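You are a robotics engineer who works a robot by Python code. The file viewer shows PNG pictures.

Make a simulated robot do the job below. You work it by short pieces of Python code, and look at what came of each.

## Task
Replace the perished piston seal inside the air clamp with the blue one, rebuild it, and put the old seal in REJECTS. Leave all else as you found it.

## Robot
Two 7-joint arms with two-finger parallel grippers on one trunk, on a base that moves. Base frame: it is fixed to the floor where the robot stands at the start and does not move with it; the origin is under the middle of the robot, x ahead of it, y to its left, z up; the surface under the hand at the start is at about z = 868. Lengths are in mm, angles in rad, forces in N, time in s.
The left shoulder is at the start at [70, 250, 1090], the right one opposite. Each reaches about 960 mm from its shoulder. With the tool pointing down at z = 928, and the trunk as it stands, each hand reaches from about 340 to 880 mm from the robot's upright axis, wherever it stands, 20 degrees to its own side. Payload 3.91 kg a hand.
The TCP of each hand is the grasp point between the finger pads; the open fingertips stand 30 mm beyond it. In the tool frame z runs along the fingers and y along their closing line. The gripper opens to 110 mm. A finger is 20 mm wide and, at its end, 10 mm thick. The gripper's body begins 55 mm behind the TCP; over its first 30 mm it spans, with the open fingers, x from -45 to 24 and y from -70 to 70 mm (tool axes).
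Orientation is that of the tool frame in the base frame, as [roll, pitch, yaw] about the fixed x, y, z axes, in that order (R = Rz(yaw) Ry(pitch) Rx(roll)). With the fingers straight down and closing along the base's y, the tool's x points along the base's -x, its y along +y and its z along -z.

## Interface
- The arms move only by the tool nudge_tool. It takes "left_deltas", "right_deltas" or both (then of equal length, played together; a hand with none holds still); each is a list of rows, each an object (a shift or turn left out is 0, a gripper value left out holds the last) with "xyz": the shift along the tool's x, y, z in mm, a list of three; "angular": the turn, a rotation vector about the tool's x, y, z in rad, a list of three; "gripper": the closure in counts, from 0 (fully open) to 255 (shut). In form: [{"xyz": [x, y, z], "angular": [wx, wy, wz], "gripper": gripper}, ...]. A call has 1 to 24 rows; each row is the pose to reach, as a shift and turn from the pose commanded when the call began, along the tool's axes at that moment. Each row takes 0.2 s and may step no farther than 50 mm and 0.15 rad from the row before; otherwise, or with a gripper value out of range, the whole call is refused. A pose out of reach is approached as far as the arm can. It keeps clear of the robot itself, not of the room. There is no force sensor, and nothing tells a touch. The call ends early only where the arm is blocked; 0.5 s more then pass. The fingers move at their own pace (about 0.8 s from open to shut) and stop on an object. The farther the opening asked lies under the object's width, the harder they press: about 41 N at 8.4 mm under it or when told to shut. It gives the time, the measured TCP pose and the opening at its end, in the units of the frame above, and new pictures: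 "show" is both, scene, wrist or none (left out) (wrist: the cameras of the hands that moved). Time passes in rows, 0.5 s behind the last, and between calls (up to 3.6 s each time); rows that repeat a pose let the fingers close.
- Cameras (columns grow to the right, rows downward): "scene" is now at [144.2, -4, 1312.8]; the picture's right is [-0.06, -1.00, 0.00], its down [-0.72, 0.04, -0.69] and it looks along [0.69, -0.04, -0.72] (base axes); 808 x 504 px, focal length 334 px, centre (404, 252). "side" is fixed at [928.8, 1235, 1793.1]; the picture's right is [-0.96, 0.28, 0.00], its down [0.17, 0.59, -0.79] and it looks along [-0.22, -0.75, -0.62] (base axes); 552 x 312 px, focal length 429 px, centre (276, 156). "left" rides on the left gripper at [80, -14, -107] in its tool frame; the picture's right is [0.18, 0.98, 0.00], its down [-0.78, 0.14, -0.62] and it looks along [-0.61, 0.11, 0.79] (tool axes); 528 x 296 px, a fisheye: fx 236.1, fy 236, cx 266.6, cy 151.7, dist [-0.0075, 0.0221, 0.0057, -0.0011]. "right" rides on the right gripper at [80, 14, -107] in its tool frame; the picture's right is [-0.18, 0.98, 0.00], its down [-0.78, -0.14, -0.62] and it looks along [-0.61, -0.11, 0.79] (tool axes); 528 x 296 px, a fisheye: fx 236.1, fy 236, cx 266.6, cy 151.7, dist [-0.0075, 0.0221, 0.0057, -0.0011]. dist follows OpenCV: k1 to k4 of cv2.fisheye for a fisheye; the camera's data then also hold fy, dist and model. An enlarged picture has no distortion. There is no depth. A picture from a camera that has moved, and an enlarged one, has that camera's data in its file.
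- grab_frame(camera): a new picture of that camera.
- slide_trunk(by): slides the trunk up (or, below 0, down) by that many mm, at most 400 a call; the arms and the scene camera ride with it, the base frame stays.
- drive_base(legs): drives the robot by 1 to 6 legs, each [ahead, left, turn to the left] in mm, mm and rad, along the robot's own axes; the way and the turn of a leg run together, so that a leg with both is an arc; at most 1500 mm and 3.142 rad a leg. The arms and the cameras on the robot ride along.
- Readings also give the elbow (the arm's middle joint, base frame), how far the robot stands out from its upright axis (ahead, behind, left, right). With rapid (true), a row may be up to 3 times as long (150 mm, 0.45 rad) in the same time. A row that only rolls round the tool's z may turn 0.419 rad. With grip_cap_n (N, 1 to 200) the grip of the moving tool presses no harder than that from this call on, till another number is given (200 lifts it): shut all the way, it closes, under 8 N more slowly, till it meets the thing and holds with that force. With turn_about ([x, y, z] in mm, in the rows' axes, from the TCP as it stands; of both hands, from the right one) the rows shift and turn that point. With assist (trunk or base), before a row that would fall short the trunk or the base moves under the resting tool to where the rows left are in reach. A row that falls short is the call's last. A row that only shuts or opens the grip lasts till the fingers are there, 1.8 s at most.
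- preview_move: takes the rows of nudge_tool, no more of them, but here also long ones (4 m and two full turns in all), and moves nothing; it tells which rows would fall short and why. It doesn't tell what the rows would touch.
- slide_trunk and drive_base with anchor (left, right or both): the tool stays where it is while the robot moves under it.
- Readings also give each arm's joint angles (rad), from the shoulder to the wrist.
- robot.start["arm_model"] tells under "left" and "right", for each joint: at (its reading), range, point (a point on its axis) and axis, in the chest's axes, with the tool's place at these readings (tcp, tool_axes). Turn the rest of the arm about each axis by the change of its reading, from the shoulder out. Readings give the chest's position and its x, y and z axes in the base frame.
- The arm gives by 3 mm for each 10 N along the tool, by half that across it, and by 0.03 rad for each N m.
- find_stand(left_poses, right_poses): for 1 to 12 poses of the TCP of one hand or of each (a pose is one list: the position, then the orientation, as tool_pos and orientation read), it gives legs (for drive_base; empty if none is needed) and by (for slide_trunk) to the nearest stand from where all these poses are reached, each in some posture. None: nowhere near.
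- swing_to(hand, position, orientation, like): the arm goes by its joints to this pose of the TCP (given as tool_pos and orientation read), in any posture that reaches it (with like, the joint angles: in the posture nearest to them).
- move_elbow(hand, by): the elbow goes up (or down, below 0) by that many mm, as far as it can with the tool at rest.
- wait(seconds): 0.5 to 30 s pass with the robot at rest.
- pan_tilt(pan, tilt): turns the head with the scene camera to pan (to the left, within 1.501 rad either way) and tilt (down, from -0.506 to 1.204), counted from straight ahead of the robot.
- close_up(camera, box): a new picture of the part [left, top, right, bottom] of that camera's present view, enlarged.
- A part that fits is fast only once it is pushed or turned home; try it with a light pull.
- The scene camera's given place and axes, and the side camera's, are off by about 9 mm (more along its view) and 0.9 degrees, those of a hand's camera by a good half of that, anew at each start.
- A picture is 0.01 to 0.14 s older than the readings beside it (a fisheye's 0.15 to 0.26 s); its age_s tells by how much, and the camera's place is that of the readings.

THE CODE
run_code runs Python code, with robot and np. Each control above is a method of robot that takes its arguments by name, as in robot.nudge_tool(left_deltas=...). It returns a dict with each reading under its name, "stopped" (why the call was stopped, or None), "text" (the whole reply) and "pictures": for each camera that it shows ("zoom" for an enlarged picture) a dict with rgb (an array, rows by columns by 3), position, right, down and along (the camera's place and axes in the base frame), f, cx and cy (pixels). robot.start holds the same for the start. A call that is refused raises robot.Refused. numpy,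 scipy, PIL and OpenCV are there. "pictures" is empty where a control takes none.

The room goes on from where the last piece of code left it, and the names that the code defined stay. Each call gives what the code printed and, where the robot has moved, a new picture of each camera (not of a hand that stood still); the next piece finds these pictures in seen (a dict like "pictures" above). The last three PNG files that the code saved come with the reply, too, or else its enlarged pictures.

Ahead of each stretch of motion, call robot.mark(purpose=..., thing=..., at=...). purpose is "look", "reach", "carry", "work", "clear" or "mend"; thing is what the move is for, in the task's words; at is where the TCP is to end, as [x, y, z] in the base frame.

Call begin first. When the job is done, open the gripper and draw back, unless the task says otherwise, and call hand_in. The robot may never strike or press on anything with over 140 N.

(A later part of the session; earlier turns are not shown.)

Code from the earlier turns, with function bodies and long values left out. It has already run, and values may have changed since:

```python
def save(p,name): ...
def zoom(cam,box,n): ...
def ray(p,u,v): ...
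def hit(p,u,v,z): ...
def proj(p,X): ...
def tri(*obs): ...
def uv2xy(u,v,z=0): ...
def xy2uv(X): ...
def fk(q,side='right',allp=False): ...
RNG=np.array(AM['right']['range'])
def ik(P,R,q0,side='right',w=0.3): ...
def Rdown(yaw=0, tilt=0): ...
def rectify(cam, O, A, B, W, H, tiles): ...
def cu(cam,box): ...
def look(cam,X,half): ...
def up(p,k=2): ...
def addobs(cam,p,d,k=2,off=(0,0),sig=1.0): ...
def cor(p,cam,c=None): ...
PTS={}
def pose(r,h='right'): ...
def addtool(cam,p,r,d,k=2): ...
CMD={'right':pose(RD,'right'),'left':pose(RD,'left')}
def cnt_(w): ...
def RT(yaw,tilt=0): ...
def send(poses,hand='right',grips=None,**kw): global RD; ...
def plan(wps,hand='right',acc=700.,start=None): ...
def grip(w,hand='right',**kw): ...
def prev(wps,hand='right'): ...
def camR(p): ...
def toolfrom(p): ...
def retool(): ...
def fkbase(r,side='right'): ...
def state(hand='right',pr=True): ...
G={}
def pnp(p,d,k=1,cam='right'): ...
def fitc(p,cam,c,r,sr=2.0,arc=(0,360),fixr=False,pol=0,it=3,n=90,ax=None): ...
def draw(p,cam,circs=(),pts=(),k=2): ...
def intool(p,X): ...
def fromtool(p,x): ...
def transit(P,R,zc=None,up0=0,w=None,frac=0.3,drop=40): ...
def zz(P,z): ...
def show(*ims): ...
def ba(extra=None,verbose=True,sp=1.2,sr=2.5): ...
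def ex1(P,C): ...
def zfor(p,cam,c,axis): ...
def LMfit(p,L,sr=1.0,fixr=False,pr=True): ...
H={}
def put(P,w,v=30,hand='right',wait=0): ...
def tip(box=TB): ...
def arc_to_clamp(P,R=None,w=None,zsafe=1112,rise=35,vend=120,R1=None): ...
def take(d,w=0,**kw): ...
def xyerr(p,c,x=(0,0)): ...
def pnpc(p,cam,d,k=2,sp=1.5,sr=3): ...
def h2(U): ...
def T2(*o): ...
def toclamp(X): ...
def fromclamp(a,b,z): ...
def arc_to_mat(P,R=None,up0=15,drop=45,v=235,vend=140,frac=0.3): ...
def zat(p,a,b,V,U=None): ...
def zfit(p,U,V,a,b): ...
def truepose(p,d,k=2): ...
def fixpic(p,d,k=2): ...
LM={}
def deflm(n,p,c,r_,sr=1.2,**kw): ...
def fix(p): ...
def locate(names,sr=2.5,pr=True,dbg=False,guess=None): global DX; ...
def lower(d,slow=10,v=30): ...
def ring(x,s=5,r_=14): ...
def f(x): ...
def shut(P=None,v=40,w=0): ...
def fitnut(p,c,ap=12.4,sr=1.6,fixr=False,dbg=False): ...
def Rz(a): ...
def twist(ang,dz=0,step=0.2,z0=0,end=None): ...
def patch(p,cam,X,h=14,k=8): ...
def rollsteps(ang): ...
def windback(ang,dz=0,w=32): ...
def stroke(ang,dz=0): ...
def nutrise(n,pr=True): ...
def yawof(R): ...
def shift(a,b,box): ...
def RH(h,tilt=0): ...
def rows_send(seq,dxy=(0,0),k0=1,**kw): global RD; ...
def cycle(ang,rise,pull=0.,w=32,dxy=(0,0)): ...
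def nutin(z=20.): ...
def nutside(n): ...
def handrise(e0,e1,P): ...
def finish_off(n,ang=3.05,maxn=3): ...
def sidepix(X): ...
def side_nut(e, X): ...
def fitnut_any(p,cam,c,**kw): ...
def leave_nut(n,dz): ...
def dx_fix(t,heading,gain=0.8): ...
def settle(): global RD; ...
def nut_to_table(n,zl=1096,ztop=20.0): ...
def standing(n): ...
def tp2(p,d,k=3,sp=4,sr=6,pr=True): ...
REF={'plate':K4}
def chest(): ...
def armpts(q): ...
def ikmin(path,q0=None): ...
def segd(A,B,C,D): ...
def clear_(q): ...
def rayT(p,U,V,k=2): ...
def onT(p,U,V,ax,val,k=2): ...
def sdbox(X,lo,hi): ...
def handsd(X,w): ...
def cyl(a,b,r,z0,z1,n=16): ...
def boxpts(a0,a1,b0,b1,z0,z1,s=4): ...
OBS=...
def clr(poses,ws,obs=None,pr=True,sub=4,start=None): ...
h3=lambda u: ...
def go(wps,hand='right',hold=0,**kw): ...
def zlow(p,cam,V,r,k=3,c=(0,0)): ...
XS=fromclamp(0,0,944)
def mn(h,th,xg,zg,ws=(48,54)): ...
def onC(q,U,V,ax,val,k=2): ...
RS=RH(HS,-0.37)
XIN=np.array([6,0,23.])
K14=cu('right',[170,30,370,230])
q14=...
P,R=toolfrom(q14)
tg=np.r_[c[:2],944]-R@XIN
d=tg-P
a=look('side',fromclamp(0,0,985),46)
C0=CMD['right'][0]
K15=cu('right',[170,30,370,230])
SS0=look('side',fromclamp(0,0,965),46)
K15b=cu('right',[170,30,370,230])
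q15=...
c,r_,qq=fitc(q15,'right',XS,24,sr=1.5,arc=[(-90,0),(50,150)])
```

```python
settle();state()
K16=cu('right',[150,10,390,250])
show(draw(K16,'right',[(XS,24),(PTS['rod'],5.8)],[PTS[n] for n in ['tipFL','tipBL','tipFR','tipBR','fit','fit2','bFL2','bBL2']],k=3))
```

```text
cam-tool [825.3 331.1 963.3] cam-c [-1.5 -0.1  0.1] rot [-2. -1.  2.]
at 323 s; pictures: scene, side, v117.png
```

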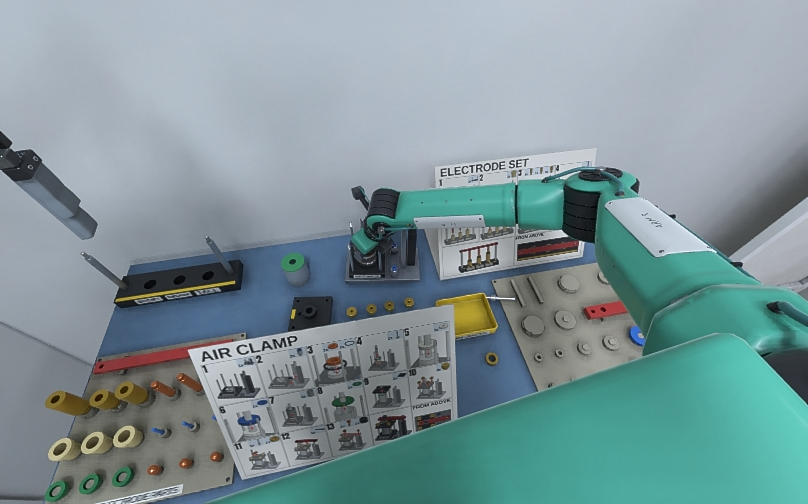

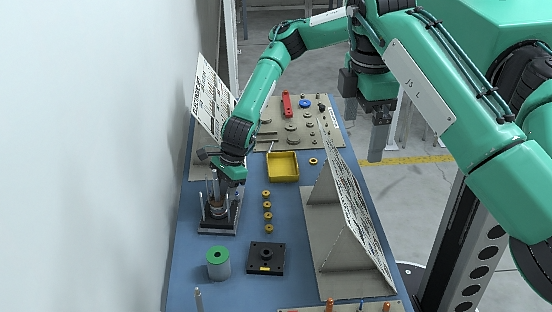

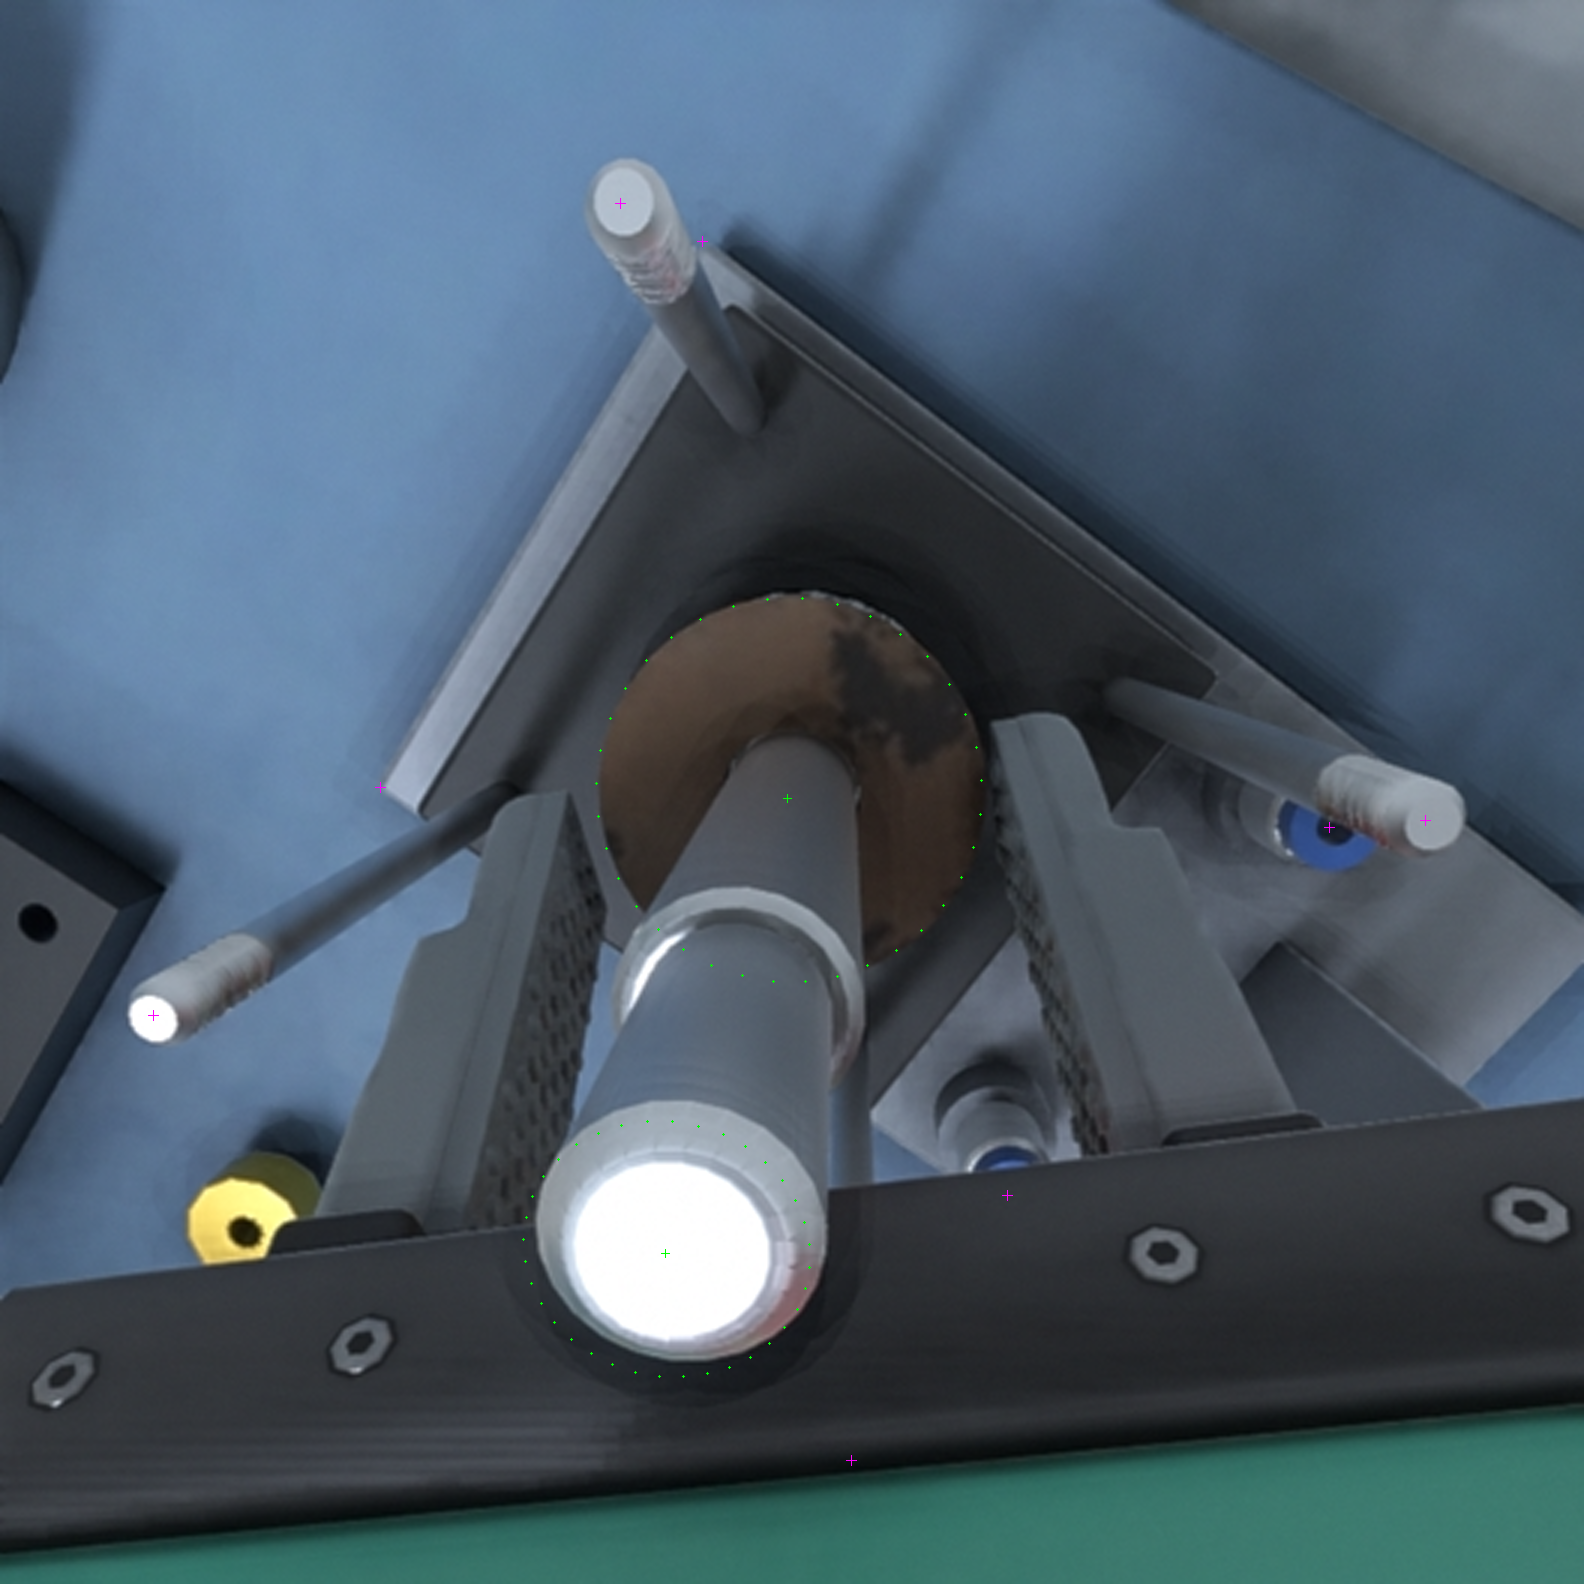

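```python
q16=tp2(K16,dict(tipFL=(152,1018),tipBL=(623,202),tipBR=(1431,818),bFL2=(383,788),bBL2=(706,240),rod=(671,1250)),k=3,sp=2,sr=2.5)
c,r_,qq=fitc(q16,'right',XS,24,sr=1.5,arc=[(-90,0),(50,150)]);print('seal',toclamp(c),r_,qq,intool(q16,c))
clr([toolfrom(q16)],53.4);P,R=toolfrom(q16);print(np.r_[c[:2],944]-R@XIN-P)
```

```text
true [825.2  331.38 963.03] [-11.88  -9.87 963.03] true-cmd [-1.63  0.15 -0.16] rot [-0.2 -2.2  1.1] rms 0.59
{'tipFL': [1.1, -1.0], 'tipBL': [0.1, -0.6], 'tipBR': [-0.1, 0.2], 'bFL2': [-0.3, 0.1], 'bBL2': [-0.9, 0.5], 'rod': [-0.3, 0.6]}
seal [  0.18  -0.01 944.  ] 24.064983043195976 0.7446808510638298 [ 7.53  1.42 23.36]
{'rod': (5.5, 'body', 0), 'fork': (3.3, 'body', 0), 'tFL': (4.3, 'fing', 0), 'tBL': (49.4, 'tip', 0), 'tFR': (3.8, 'body', 0), 'tBR': (7.0, 'fing', 0)}
[ 1.99 -0.68  0.22]
at 323 s; pictures: none, as the robot has not moved
```

```python
r=send([(CMD['right'][0]+[1.8,-0.65,0.0],RS)]);settle()
def sealin(z=944,arc=[(-90,0),(50,150)],r0=24.07,c0=None,show_=False):
    p=cu('right',[210,60,330,180]);c0=fromclamp(0,0,z) if c0 is None else c0
    c,r_,qq=fitc(p,'right',c0,r0,sr=2.5,arc=arc);o=cor(p,'right')['position'];X=o+(c-o)*r0/r_
    t=intool(p,X);print('   in tool',t.round(2),'r',round(r_,2),'q',round(qq,2))
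    if show_: show(draw(p,'right',[(c,r_)],k=2))
    return t,p
t,p=sealin(show_=True)
```

```text
t 323.3 rows 1 meas [827.7 330.6 961.5] m-c [-0.9  0.  -1.7] rot mrad [-3. -0. -1.] w 53.4 q [ 1.16  0.48 -1.65  1.45 -2.14  0.95  0.62] 
   in tool [ 6.08 -0.13 22.75] r 24.23 q 0.91
at 324 s; pictures: scene, side, v118.png
```

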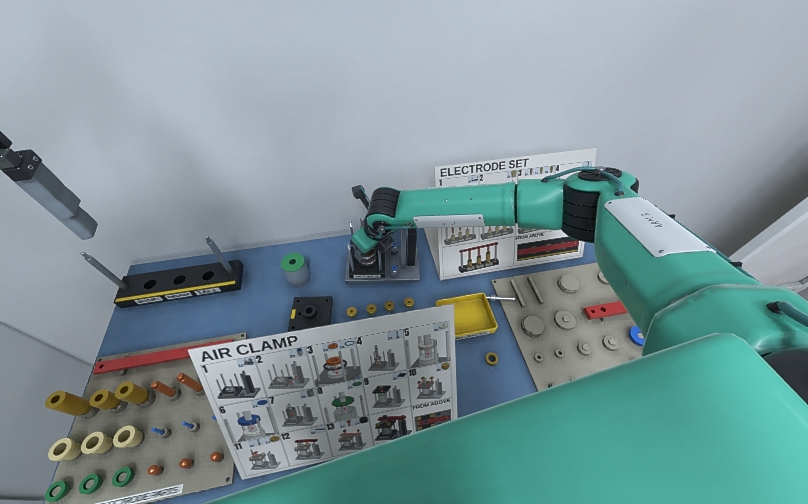

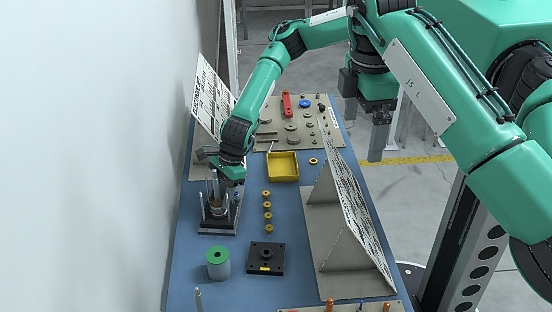

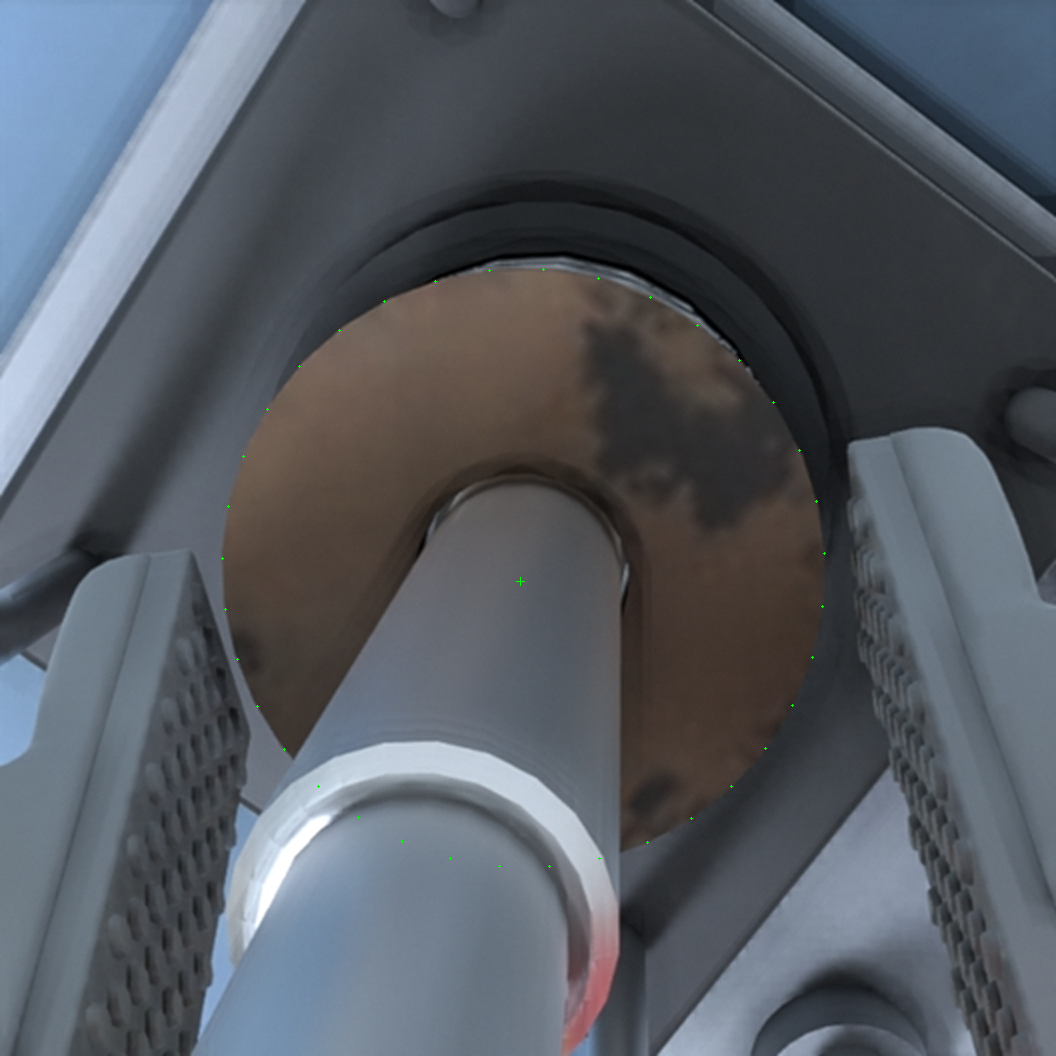

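```python
r=grip(0);G['seal']=CMD['right']
t,p=sealin();REF['seal']=cu('right',[150,10,390,250]);SS1=look('side',fromclamp(0,0,965),46)
if 45<r['right_width']<49:
    robot.mark(purpose='work',thing='old seal',at=[float(x) for x in CMD['right'][0]+[0,0,130]])
    r=go([dict(P=CMD['right'][0]+[0,0,10],v=22)]);settle()
    t,p=sealin(954,show_=True);SS2=look('side',fromclamp(0,0,965),46);show(up(SS2,3))
```

```text
t 324.8 rows 1 meas [828.8 330.6 962.4] m-c [ 0.2  0.  -0.8] rot mrad [-4.  4.  2.] w 45.9 q [ 1.16  0.48 -1.65  1.45 -2.14  0.95  0.61] 
   in tool [ 5.61  0.07 22.27] r 24.05 q 0.62
t 325.9 rows 4 meas [828.4 333.  972.6] m-c [-0.2  2.4 -0.6] rot mrad [-3.  2.  1.] w 45.9 q [ 1.17  0.49 -1.64  1.47 -2.13  0.97  0.61] 
   in tool [ 5.57  0.06 22.44] r 24.07 q 0.68
at 326 s; pictures: scene, right, side, v119.png, v120.png
```

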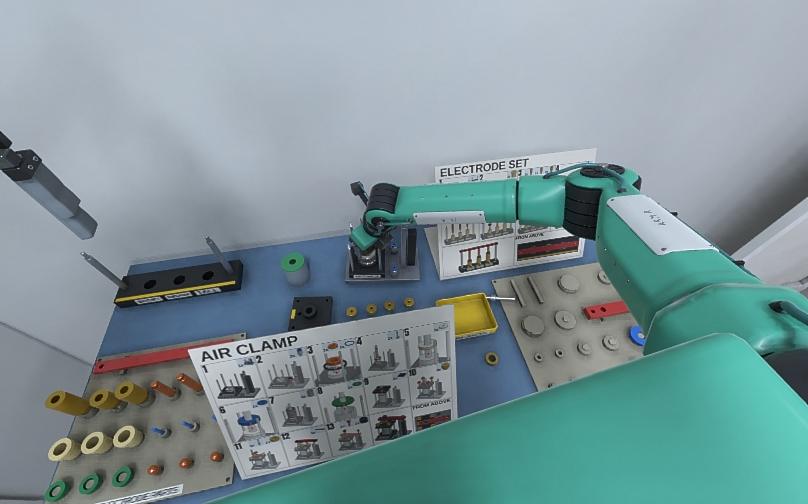

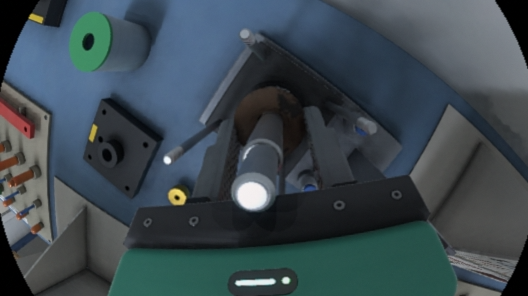

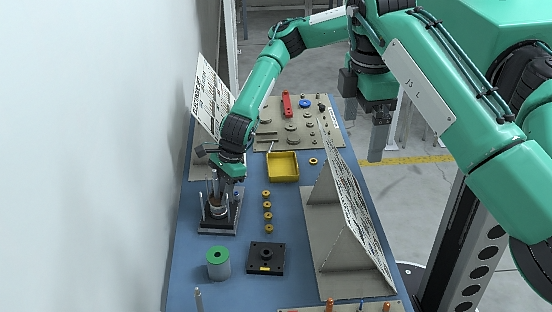

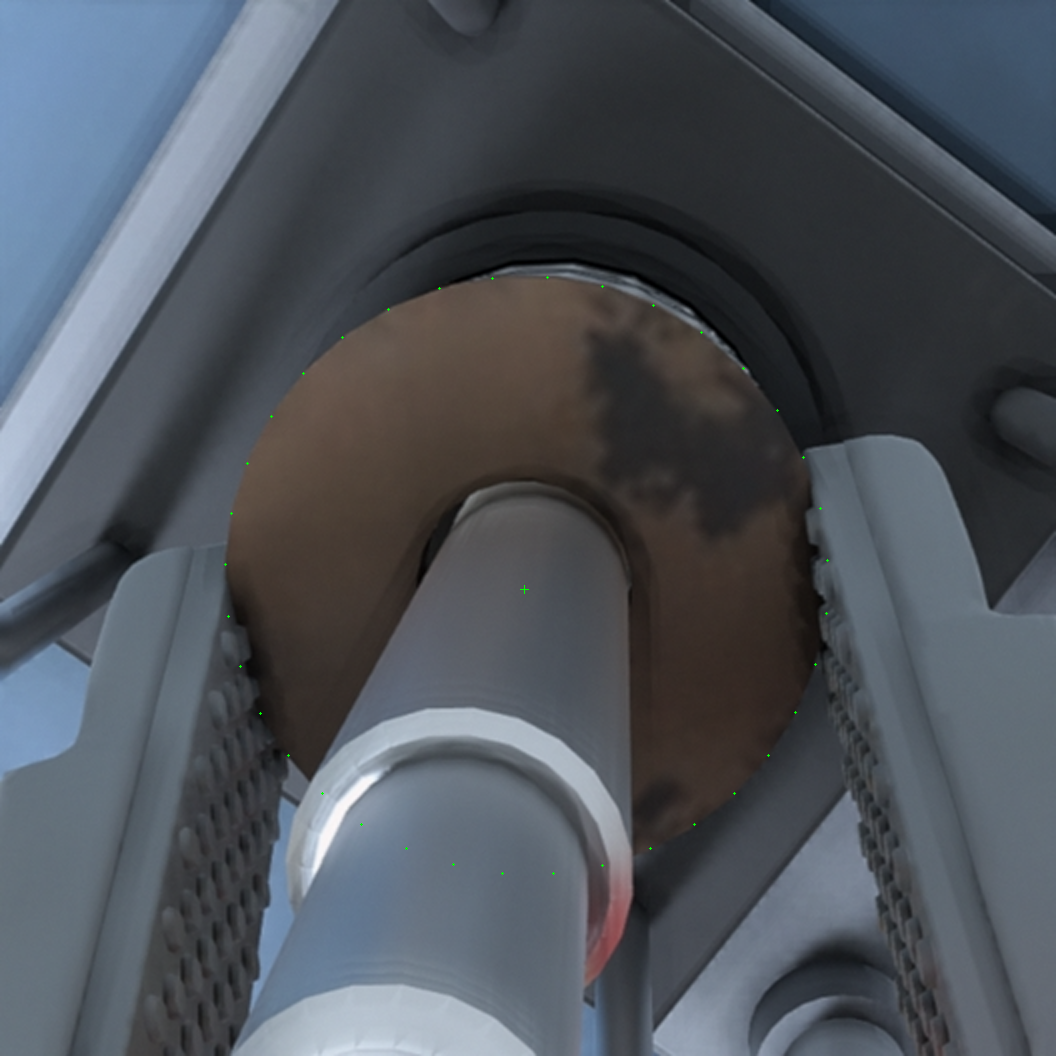

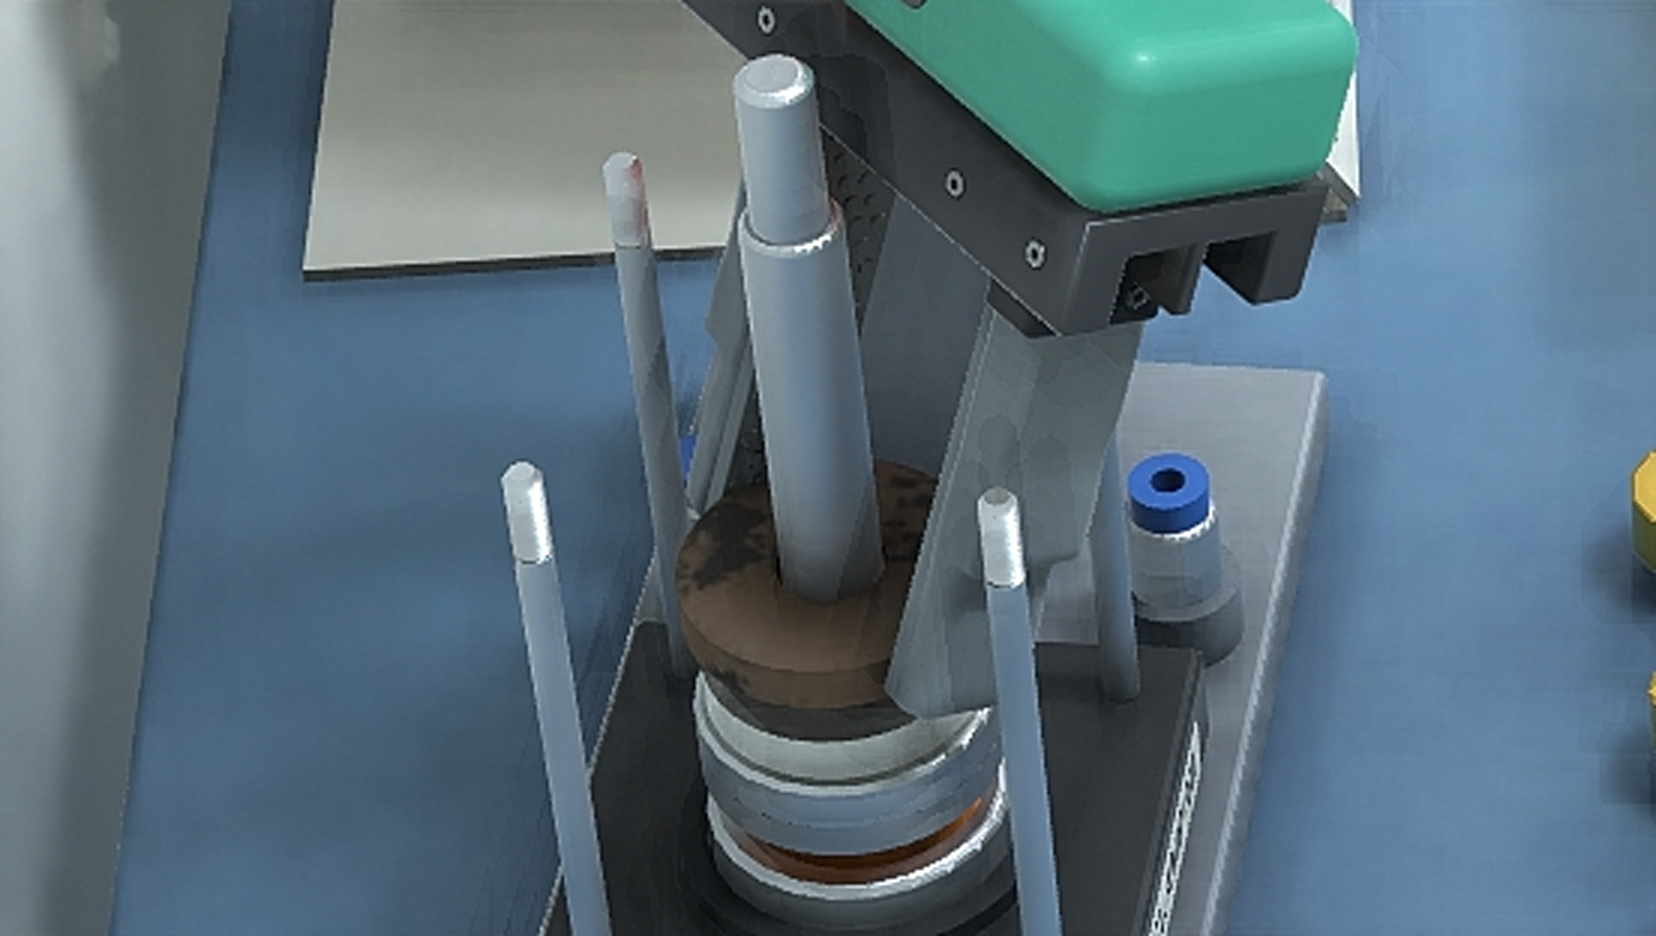

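```python
BRD={'elb':np.array([uv2xy(675+115*t,v,865+256*t) for t in np.linspace(0,1,30) for v in np.arange(-90,320,10.)]),
     'airb':np.array([uv2xy(315+157*t,v,865+256*t) for t in np.linspace(0,1,30) for v in np.arange(385,800,10.)]),
     'wall':np.array([uv2xy(897,v,z) for z in np.arange(870,1350,15.) for v in np.arange(250,800,15.)])}
SIN=np.array([5.6,0.05,22.4])
A=CMD['right'][0]+RS@[0,0.4,0]
XD=np.r_[LM['D2'][0][:2],884.7+8];E=XD-RS@SIN-np.array([1.0,0.8,1.0])
WP=[dict(P=A+[0,0,30],v=60,b=8),dict(P=A+[0,0,128],v=110,b=10),dict(P=np.r_[A[:2]+(E[:2]-A[:2])*0.38,A[2]+125],b=70),dict(P=E+[0,0,55],b=35),dict(P=E+[0,0,6],v=120)]
pp,gs=plan(WP);print(len(pp),E);clr(pp,46,{**OBS,**BRD},start=CMD['right']);prev(WP)
qs=ikmin(pp);print(qs[-1],clear_(qs[-1]))
XB=LM['blue'][0];q2=ikmin([(XB-RS@XIN+[0,0,40],RS),(XB-RS@XIN,RS)],qs[-1]);print(q2[-1],clear_(q2[-1]));print(RNG)
m=look('side',LM['D2'][0],46);show(draw(m,'side',[LM['D2']],k=3))
```

```text
20 [496.5   22.64 910.56]
{'rod': (4.5, 'body', 1), 'fork': (6.9, 'body', 0), 'tFL': (9.8, 'fing', 0), 'tBL': (44.9, 'tip', 3), 'tFR': (15.1, 'body', 0), 'tBR': (7.7, 'fing', 2), 'elb': (82.3, 'tip', 10), 'airb': (88.8, 'body', 12), 'wall': (89.2, 'cam', 3)}
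20 every row is in reach
[ 0.92  1.45 -1.86  2.   -2.42  0.45  0.5 ] {'elbow': array([ 256., -107., 1362.]), 'wrist': array([ 425.,   85., 1094.]), 'air': np.float64(305.0), 'el': np.float64(406.0)}
[ 1.59  1.75 -2.57  1.58 -0.93  0.38 -1.27] {'elbow': array([ 146., -118., 1389.]), 'wrist': array([ 353., -151., 1083.]), 'air': np.float64(550.0), 'el': np.float64(484.0)}
[[-1.15  2.97]
 [-0.4   2.57]
 [-2.57  2.57]
 [ 0.03  2.51]
 [-2.86  2.86]
 [-2.01  2.01]
 [-3.    3.  ]]
at 326 s; pictures: scene, side, v121.png
```

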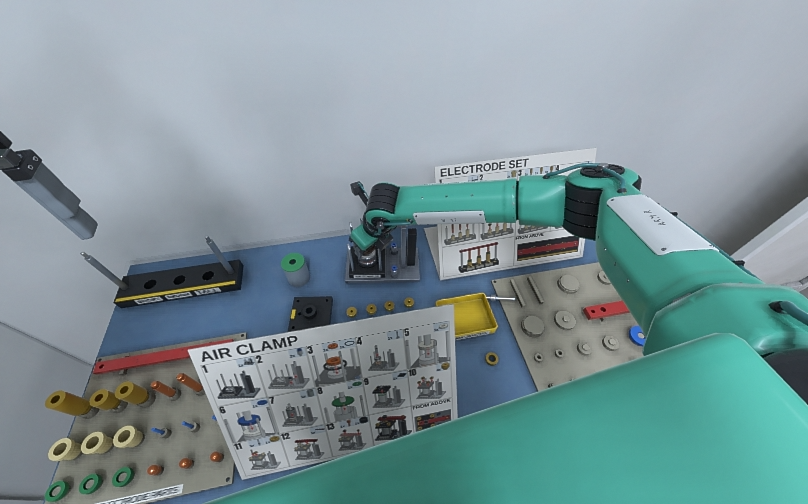

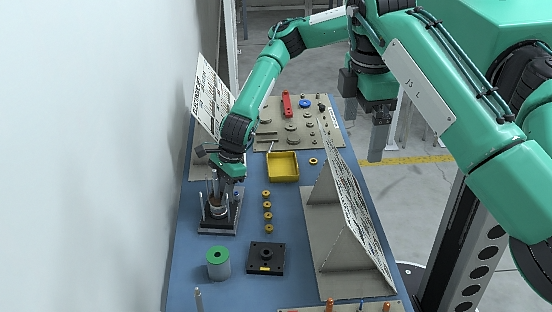

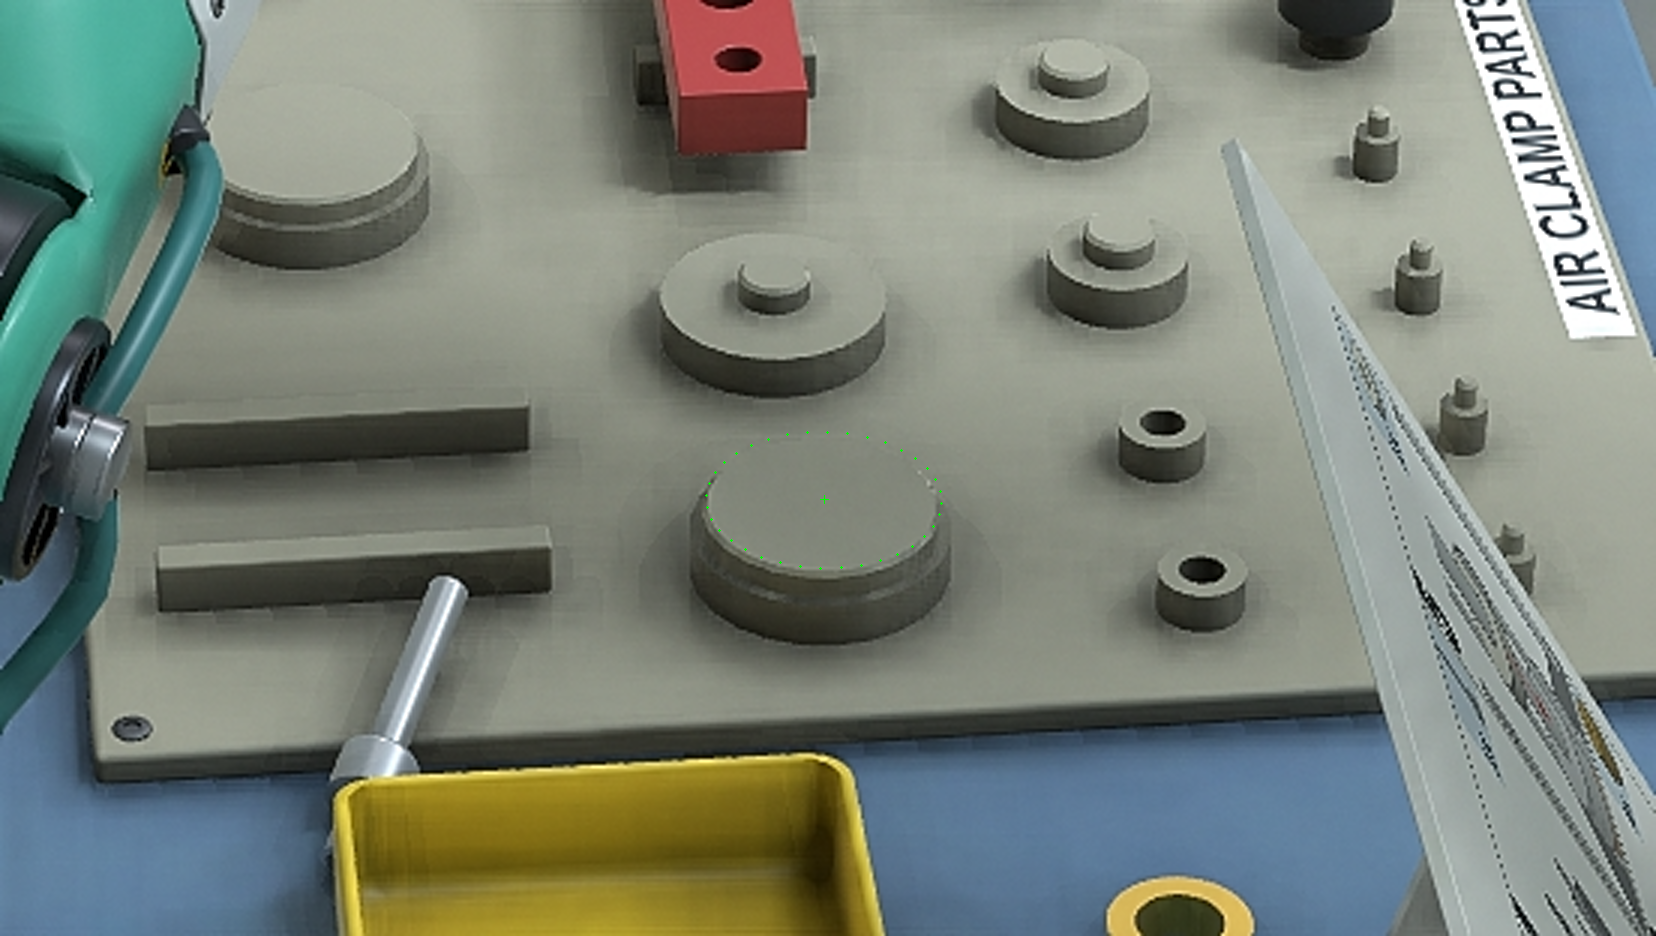

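```python
RSM=RH(1.36,-0.37)
E=XD-RSM@SIN-np.array([1.0,0.8,1.0])
WP=[dict(P=A+[0,0,30],v=60,b=8),dict(P=A+[0,0,128],v=110,b=10),dict(P=np.r_[A[:2]+(E[:2]-A[:2])*0.38,A[2]+125],R=RH(0.85,-0.37),b=70),dict(P=E+[0,0,55],R=RSM,b=35),dict(P=E+[0,0,7],v=120)]
pp,gs=plan(WP);print(len(pp),E);clr(pp,46,{**OBS,**BRD},start=CMD['right']);prev(WP)
qs=ikmin(pp);print(qs[-1],clear_(qs[-1]))
q2=ikmin([(XB-RSM@XIN+[60,100,50],RSM),(XB-RSM@XIN+[0,0,40],RSM),(XB-RSM@XIN,RSM)],qs[-1]);print(q2[-1],clear_(q2[-1]))
robot.mark(purpose='carry',thing='old seal',at=[float(x) for x in E])
r=go(WP);settle()
P,R=locate(['G','S1','S2','O']);t,p=sealin(c0=fromtool(robot.grab_frame(camera='right')['pictures']['right'],SIN),arc=[(0,170),(200,330)],show_=True)
X=P+R@t;print(X,XD-X)
```

```text
20 [505.9   14.88 910.56]
{'rod': (4.5, 'body', 1), 'fork': (6.9, 'body', 0), 'tFL': (9.8, 'fing', 0), 'tBL': (44.9, 'tip', 3), 'tFR': (15.0, 'body', 0), 'tBR': (7.7, 'fing', 2), 'elb': (80.7, 'tip', 10), 'airb': (108.3, 'body', 12), 'wall': (89.2, 'cam', 4)}
20 every row is in reach
[ 0.98  1.4  -1.81  1.82 -1.46  0.63 -1.26] {'elbow': array([ 275., -101., 1355.]), 'wrist': array([ 492.,   50., 1095.]), 'air': np.float64(336.0), 'el': np.float64(339.0)}
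[ 0.94  1.56 -1.95  1.37 -0.74  0.76 -2.24] {'elbow': array([ 221., -115., 1387.]), 'wrist': array([ 420., -185., 1083.]), 'air': np.float64(563.0), 'el': np.float64(425.0)}
t 331.4 rows 20 meas [506.1  18.7 917.1] m-c [ 0.2  3.8 -0.5] rot mrad [-1.  3. -2.] w 45.9 q [ 0.96  1.4  -1.8   1.84 -1.48  0.63 -1.23] 
   true [505.96  16.99 917.21] true-cmd [ 0.06  2.1  -0.35] rot [-1.1 -0.  -0.5] {'G': 0.36, 'S1': 1.0, 'S2': 1.0, 'O': 0.39} res [-0.12  0.01  0.12 -0.01]
   in tool [ 5.82  0.18 22.04] r 24.14 q 0.81
[508.95  30.02 898.74] [ 0.79 -1.33 -6.04]
at 332 s; pictures: scene, right, side, v122.png
```

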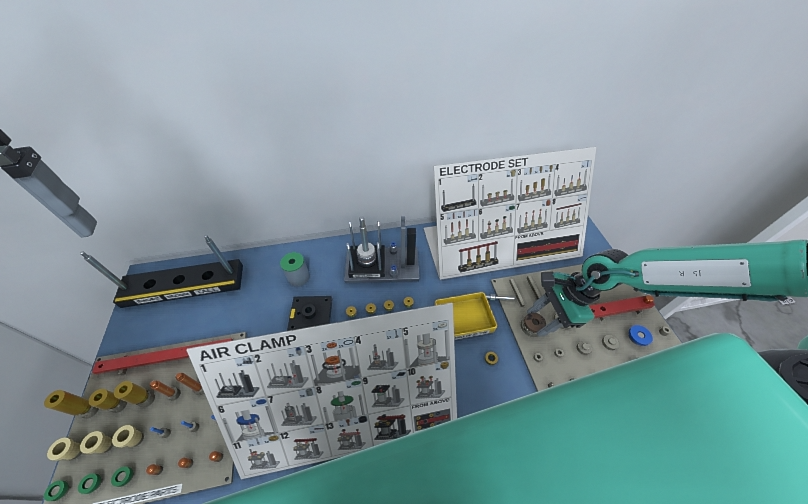

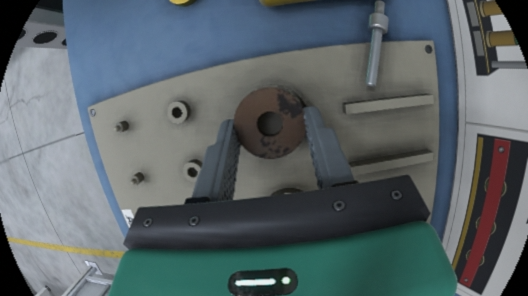

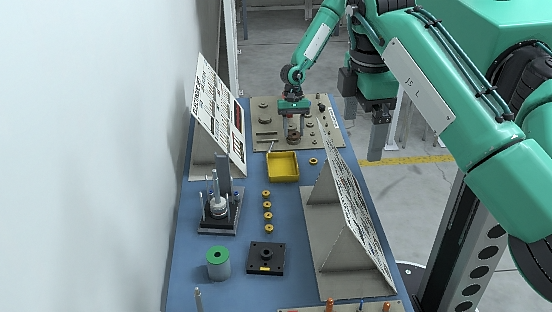

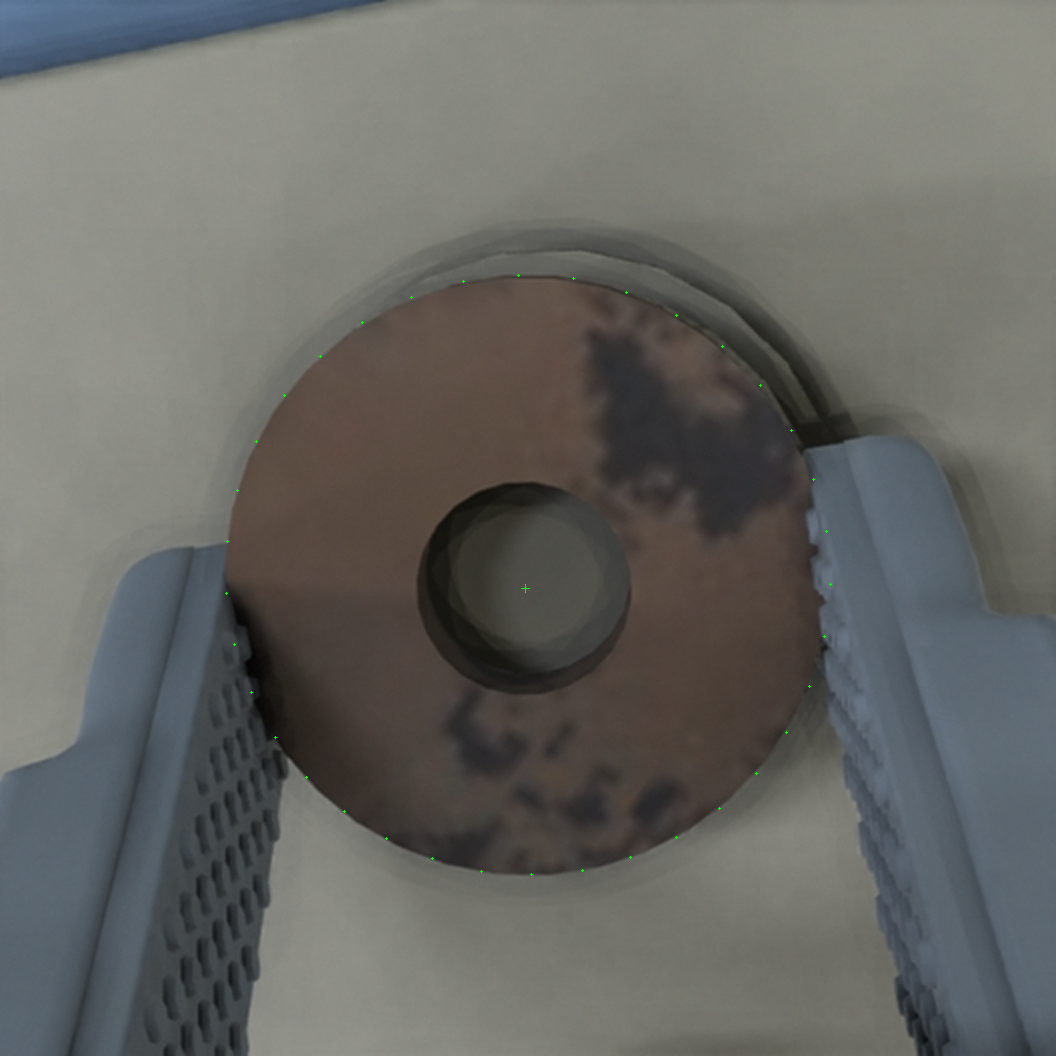

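```python
PINV1=fix(cu('right',[325,0,425,100]))
r=put(CMD['right'][0]+[0.5,-0.8,-6.6],62,v=25);H['old']=CMD['right']
t,p=sealin(c0=XD,arc=[(0,170),(200,330)]);print(fromtool(p,t))
A=CMD['right'][0];PBL=XB-RSM@XIN;E=PBL+[0,0,22]-np.array([1.0,1.0,0.7])
robot.mark(purpose='reach',thing='blue seal',at=[float(x) for x in PBL])
WP=[dict(P=A+[0,0,55],b=30),dict(P=E+[0,0,42],b=28),dict(P=E,v=140)]
r=go(WP);settle();state()
t,p=sealin(c0=XB,r0=24.1,arc=[(0,360)],show_=True);print(fromtool(p,t))
show(up(PINV1,2))
```

```text
t 333.1 rows 4 meas [506.8  16.5 910. ] m-c [ 0.4  2.4 -1. ] rot mrad [0. 1. 1.] w 62.1 q [ 0.95  1.4  -1.8   1.82 -1.47  0.62 -1.26] 
   in tool [ 5.52  0.93 21.81] r 24.02 q 0.95
[509.74  27.39 892.37]
t 335.4 rows 9 meas [ 385.5 -201.7  924.9] m-c [-0.3  0.4 -1.9] rot mrad [ 3. -1.  2.] w 62.1 q [ 0.97  1.62 -1.92  1.43 -0.81  0.79 -2.19] 
   cam-tool [ 385.7 -202.2  925.7] cam-c [-0.1 -0.1 -1. ] rot [ 2. -0.  5.]
   in tool [-0.93 -0.23 42.57] r 24.04 q 1.0
[ 388.46 -187.87  885.74]
at 336 s; pictures: scene, right, side, v123.png, v124.png
```

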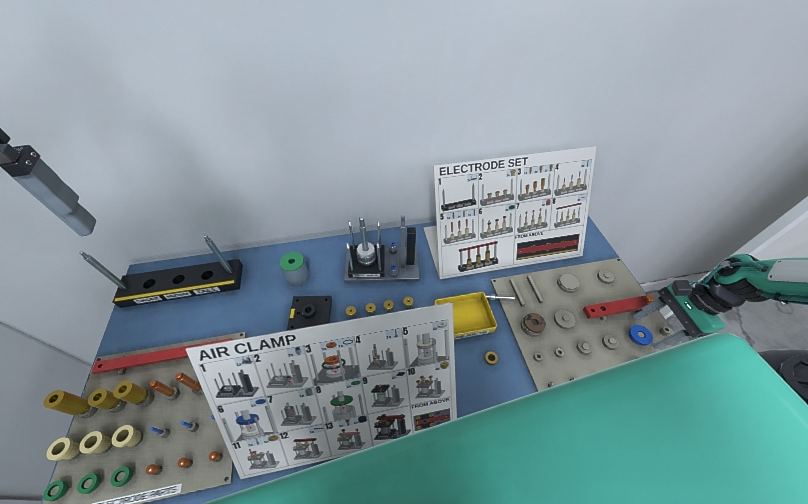

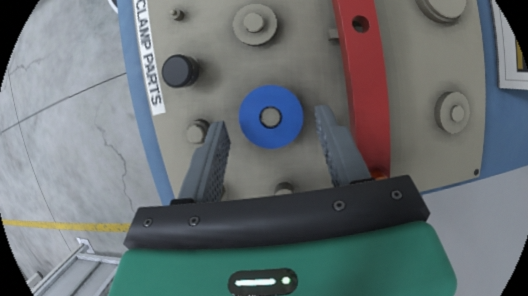

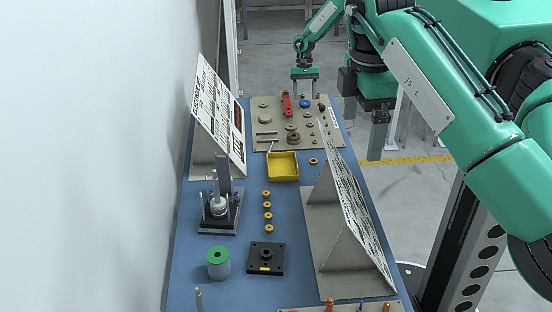

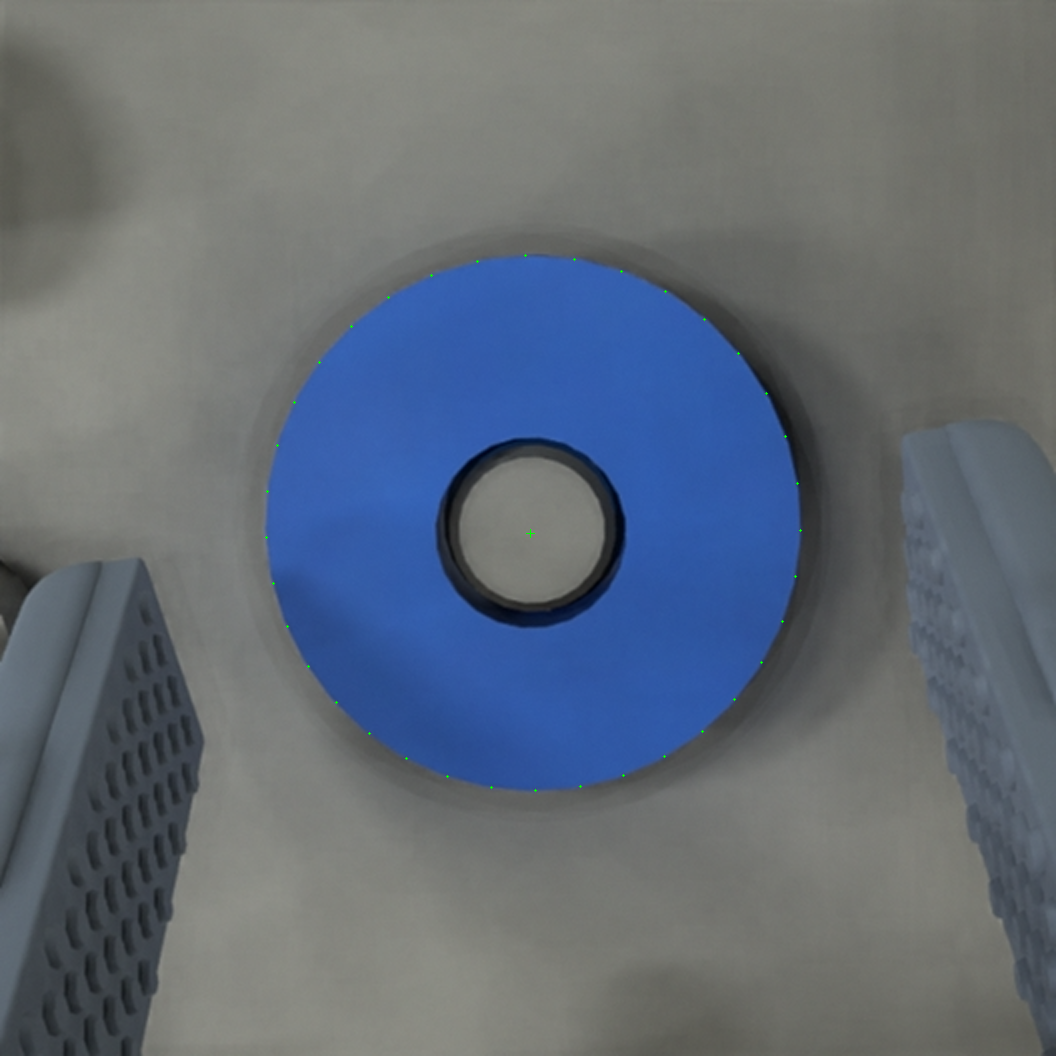

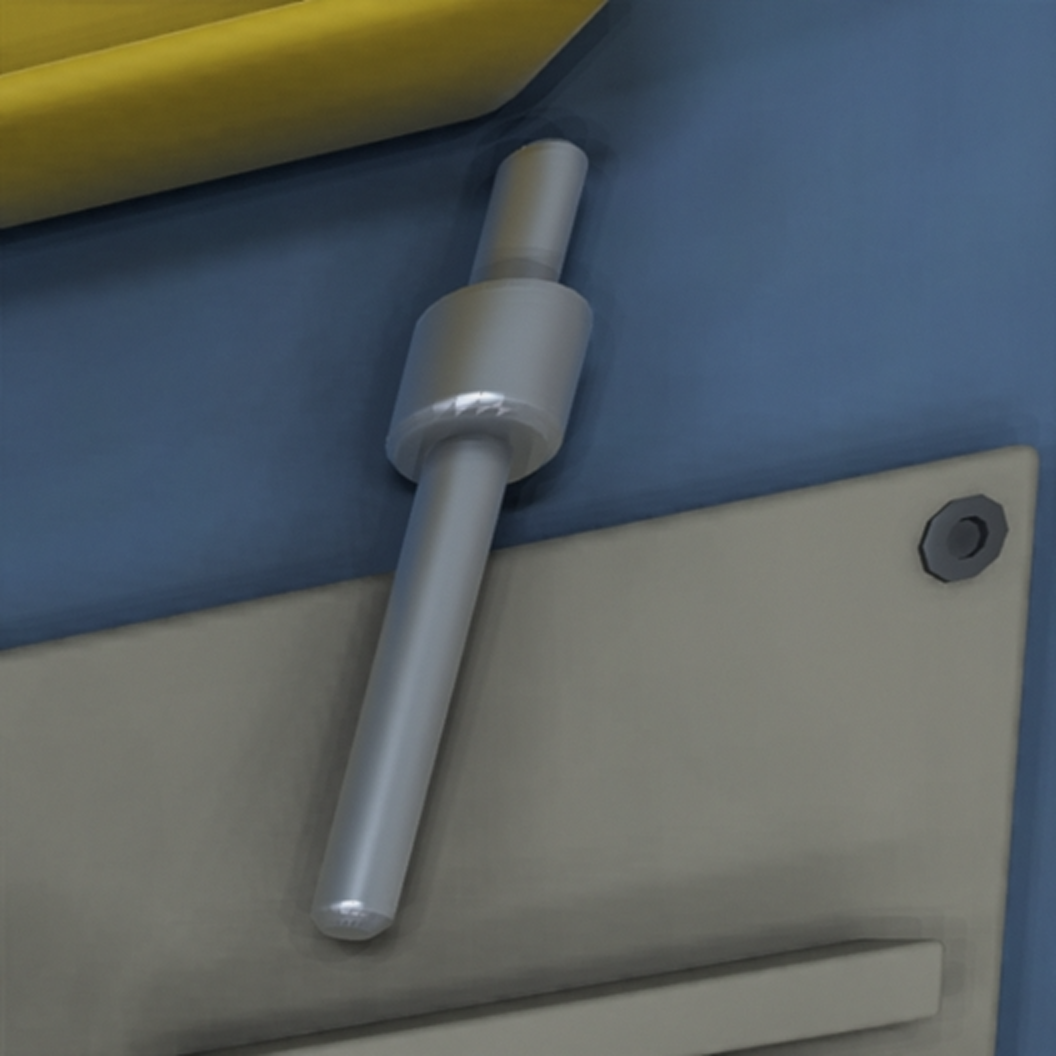

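```python
P,R=toolfrom(p);d=R@(t-np.array([5.8,0,22.8]));print(d)
r=go([dict(P=CMD['right'][0]+d+[0,0,-0.3],v=60,w=55)]);settle()
t,p=sealin(c0=XB,r0=24.1,arc=[(0,360)]);P,R=toolfrom(p);d=R@(t-np.array([5.8,0,22.8]));print(d)
```

```text
[ -0.04   0.94 -20.87]
t 336.9 rows 3 meas [ 386.7 -200.4  905.1] m-c [ 1.   0.8 -0.5] rot mrad [1. 0. 2.] w 54.7 q [ 0.94  1.57 -1.95  1.39 -0.75  0.76 -2.23] 
   in tool [ 5.81 -0.22 23.6 ] r 24.09 q 1.0
[-0.16  0.33 -0.74]
at 337 s; pictures: scene, right, side, 679_zoom.png
```

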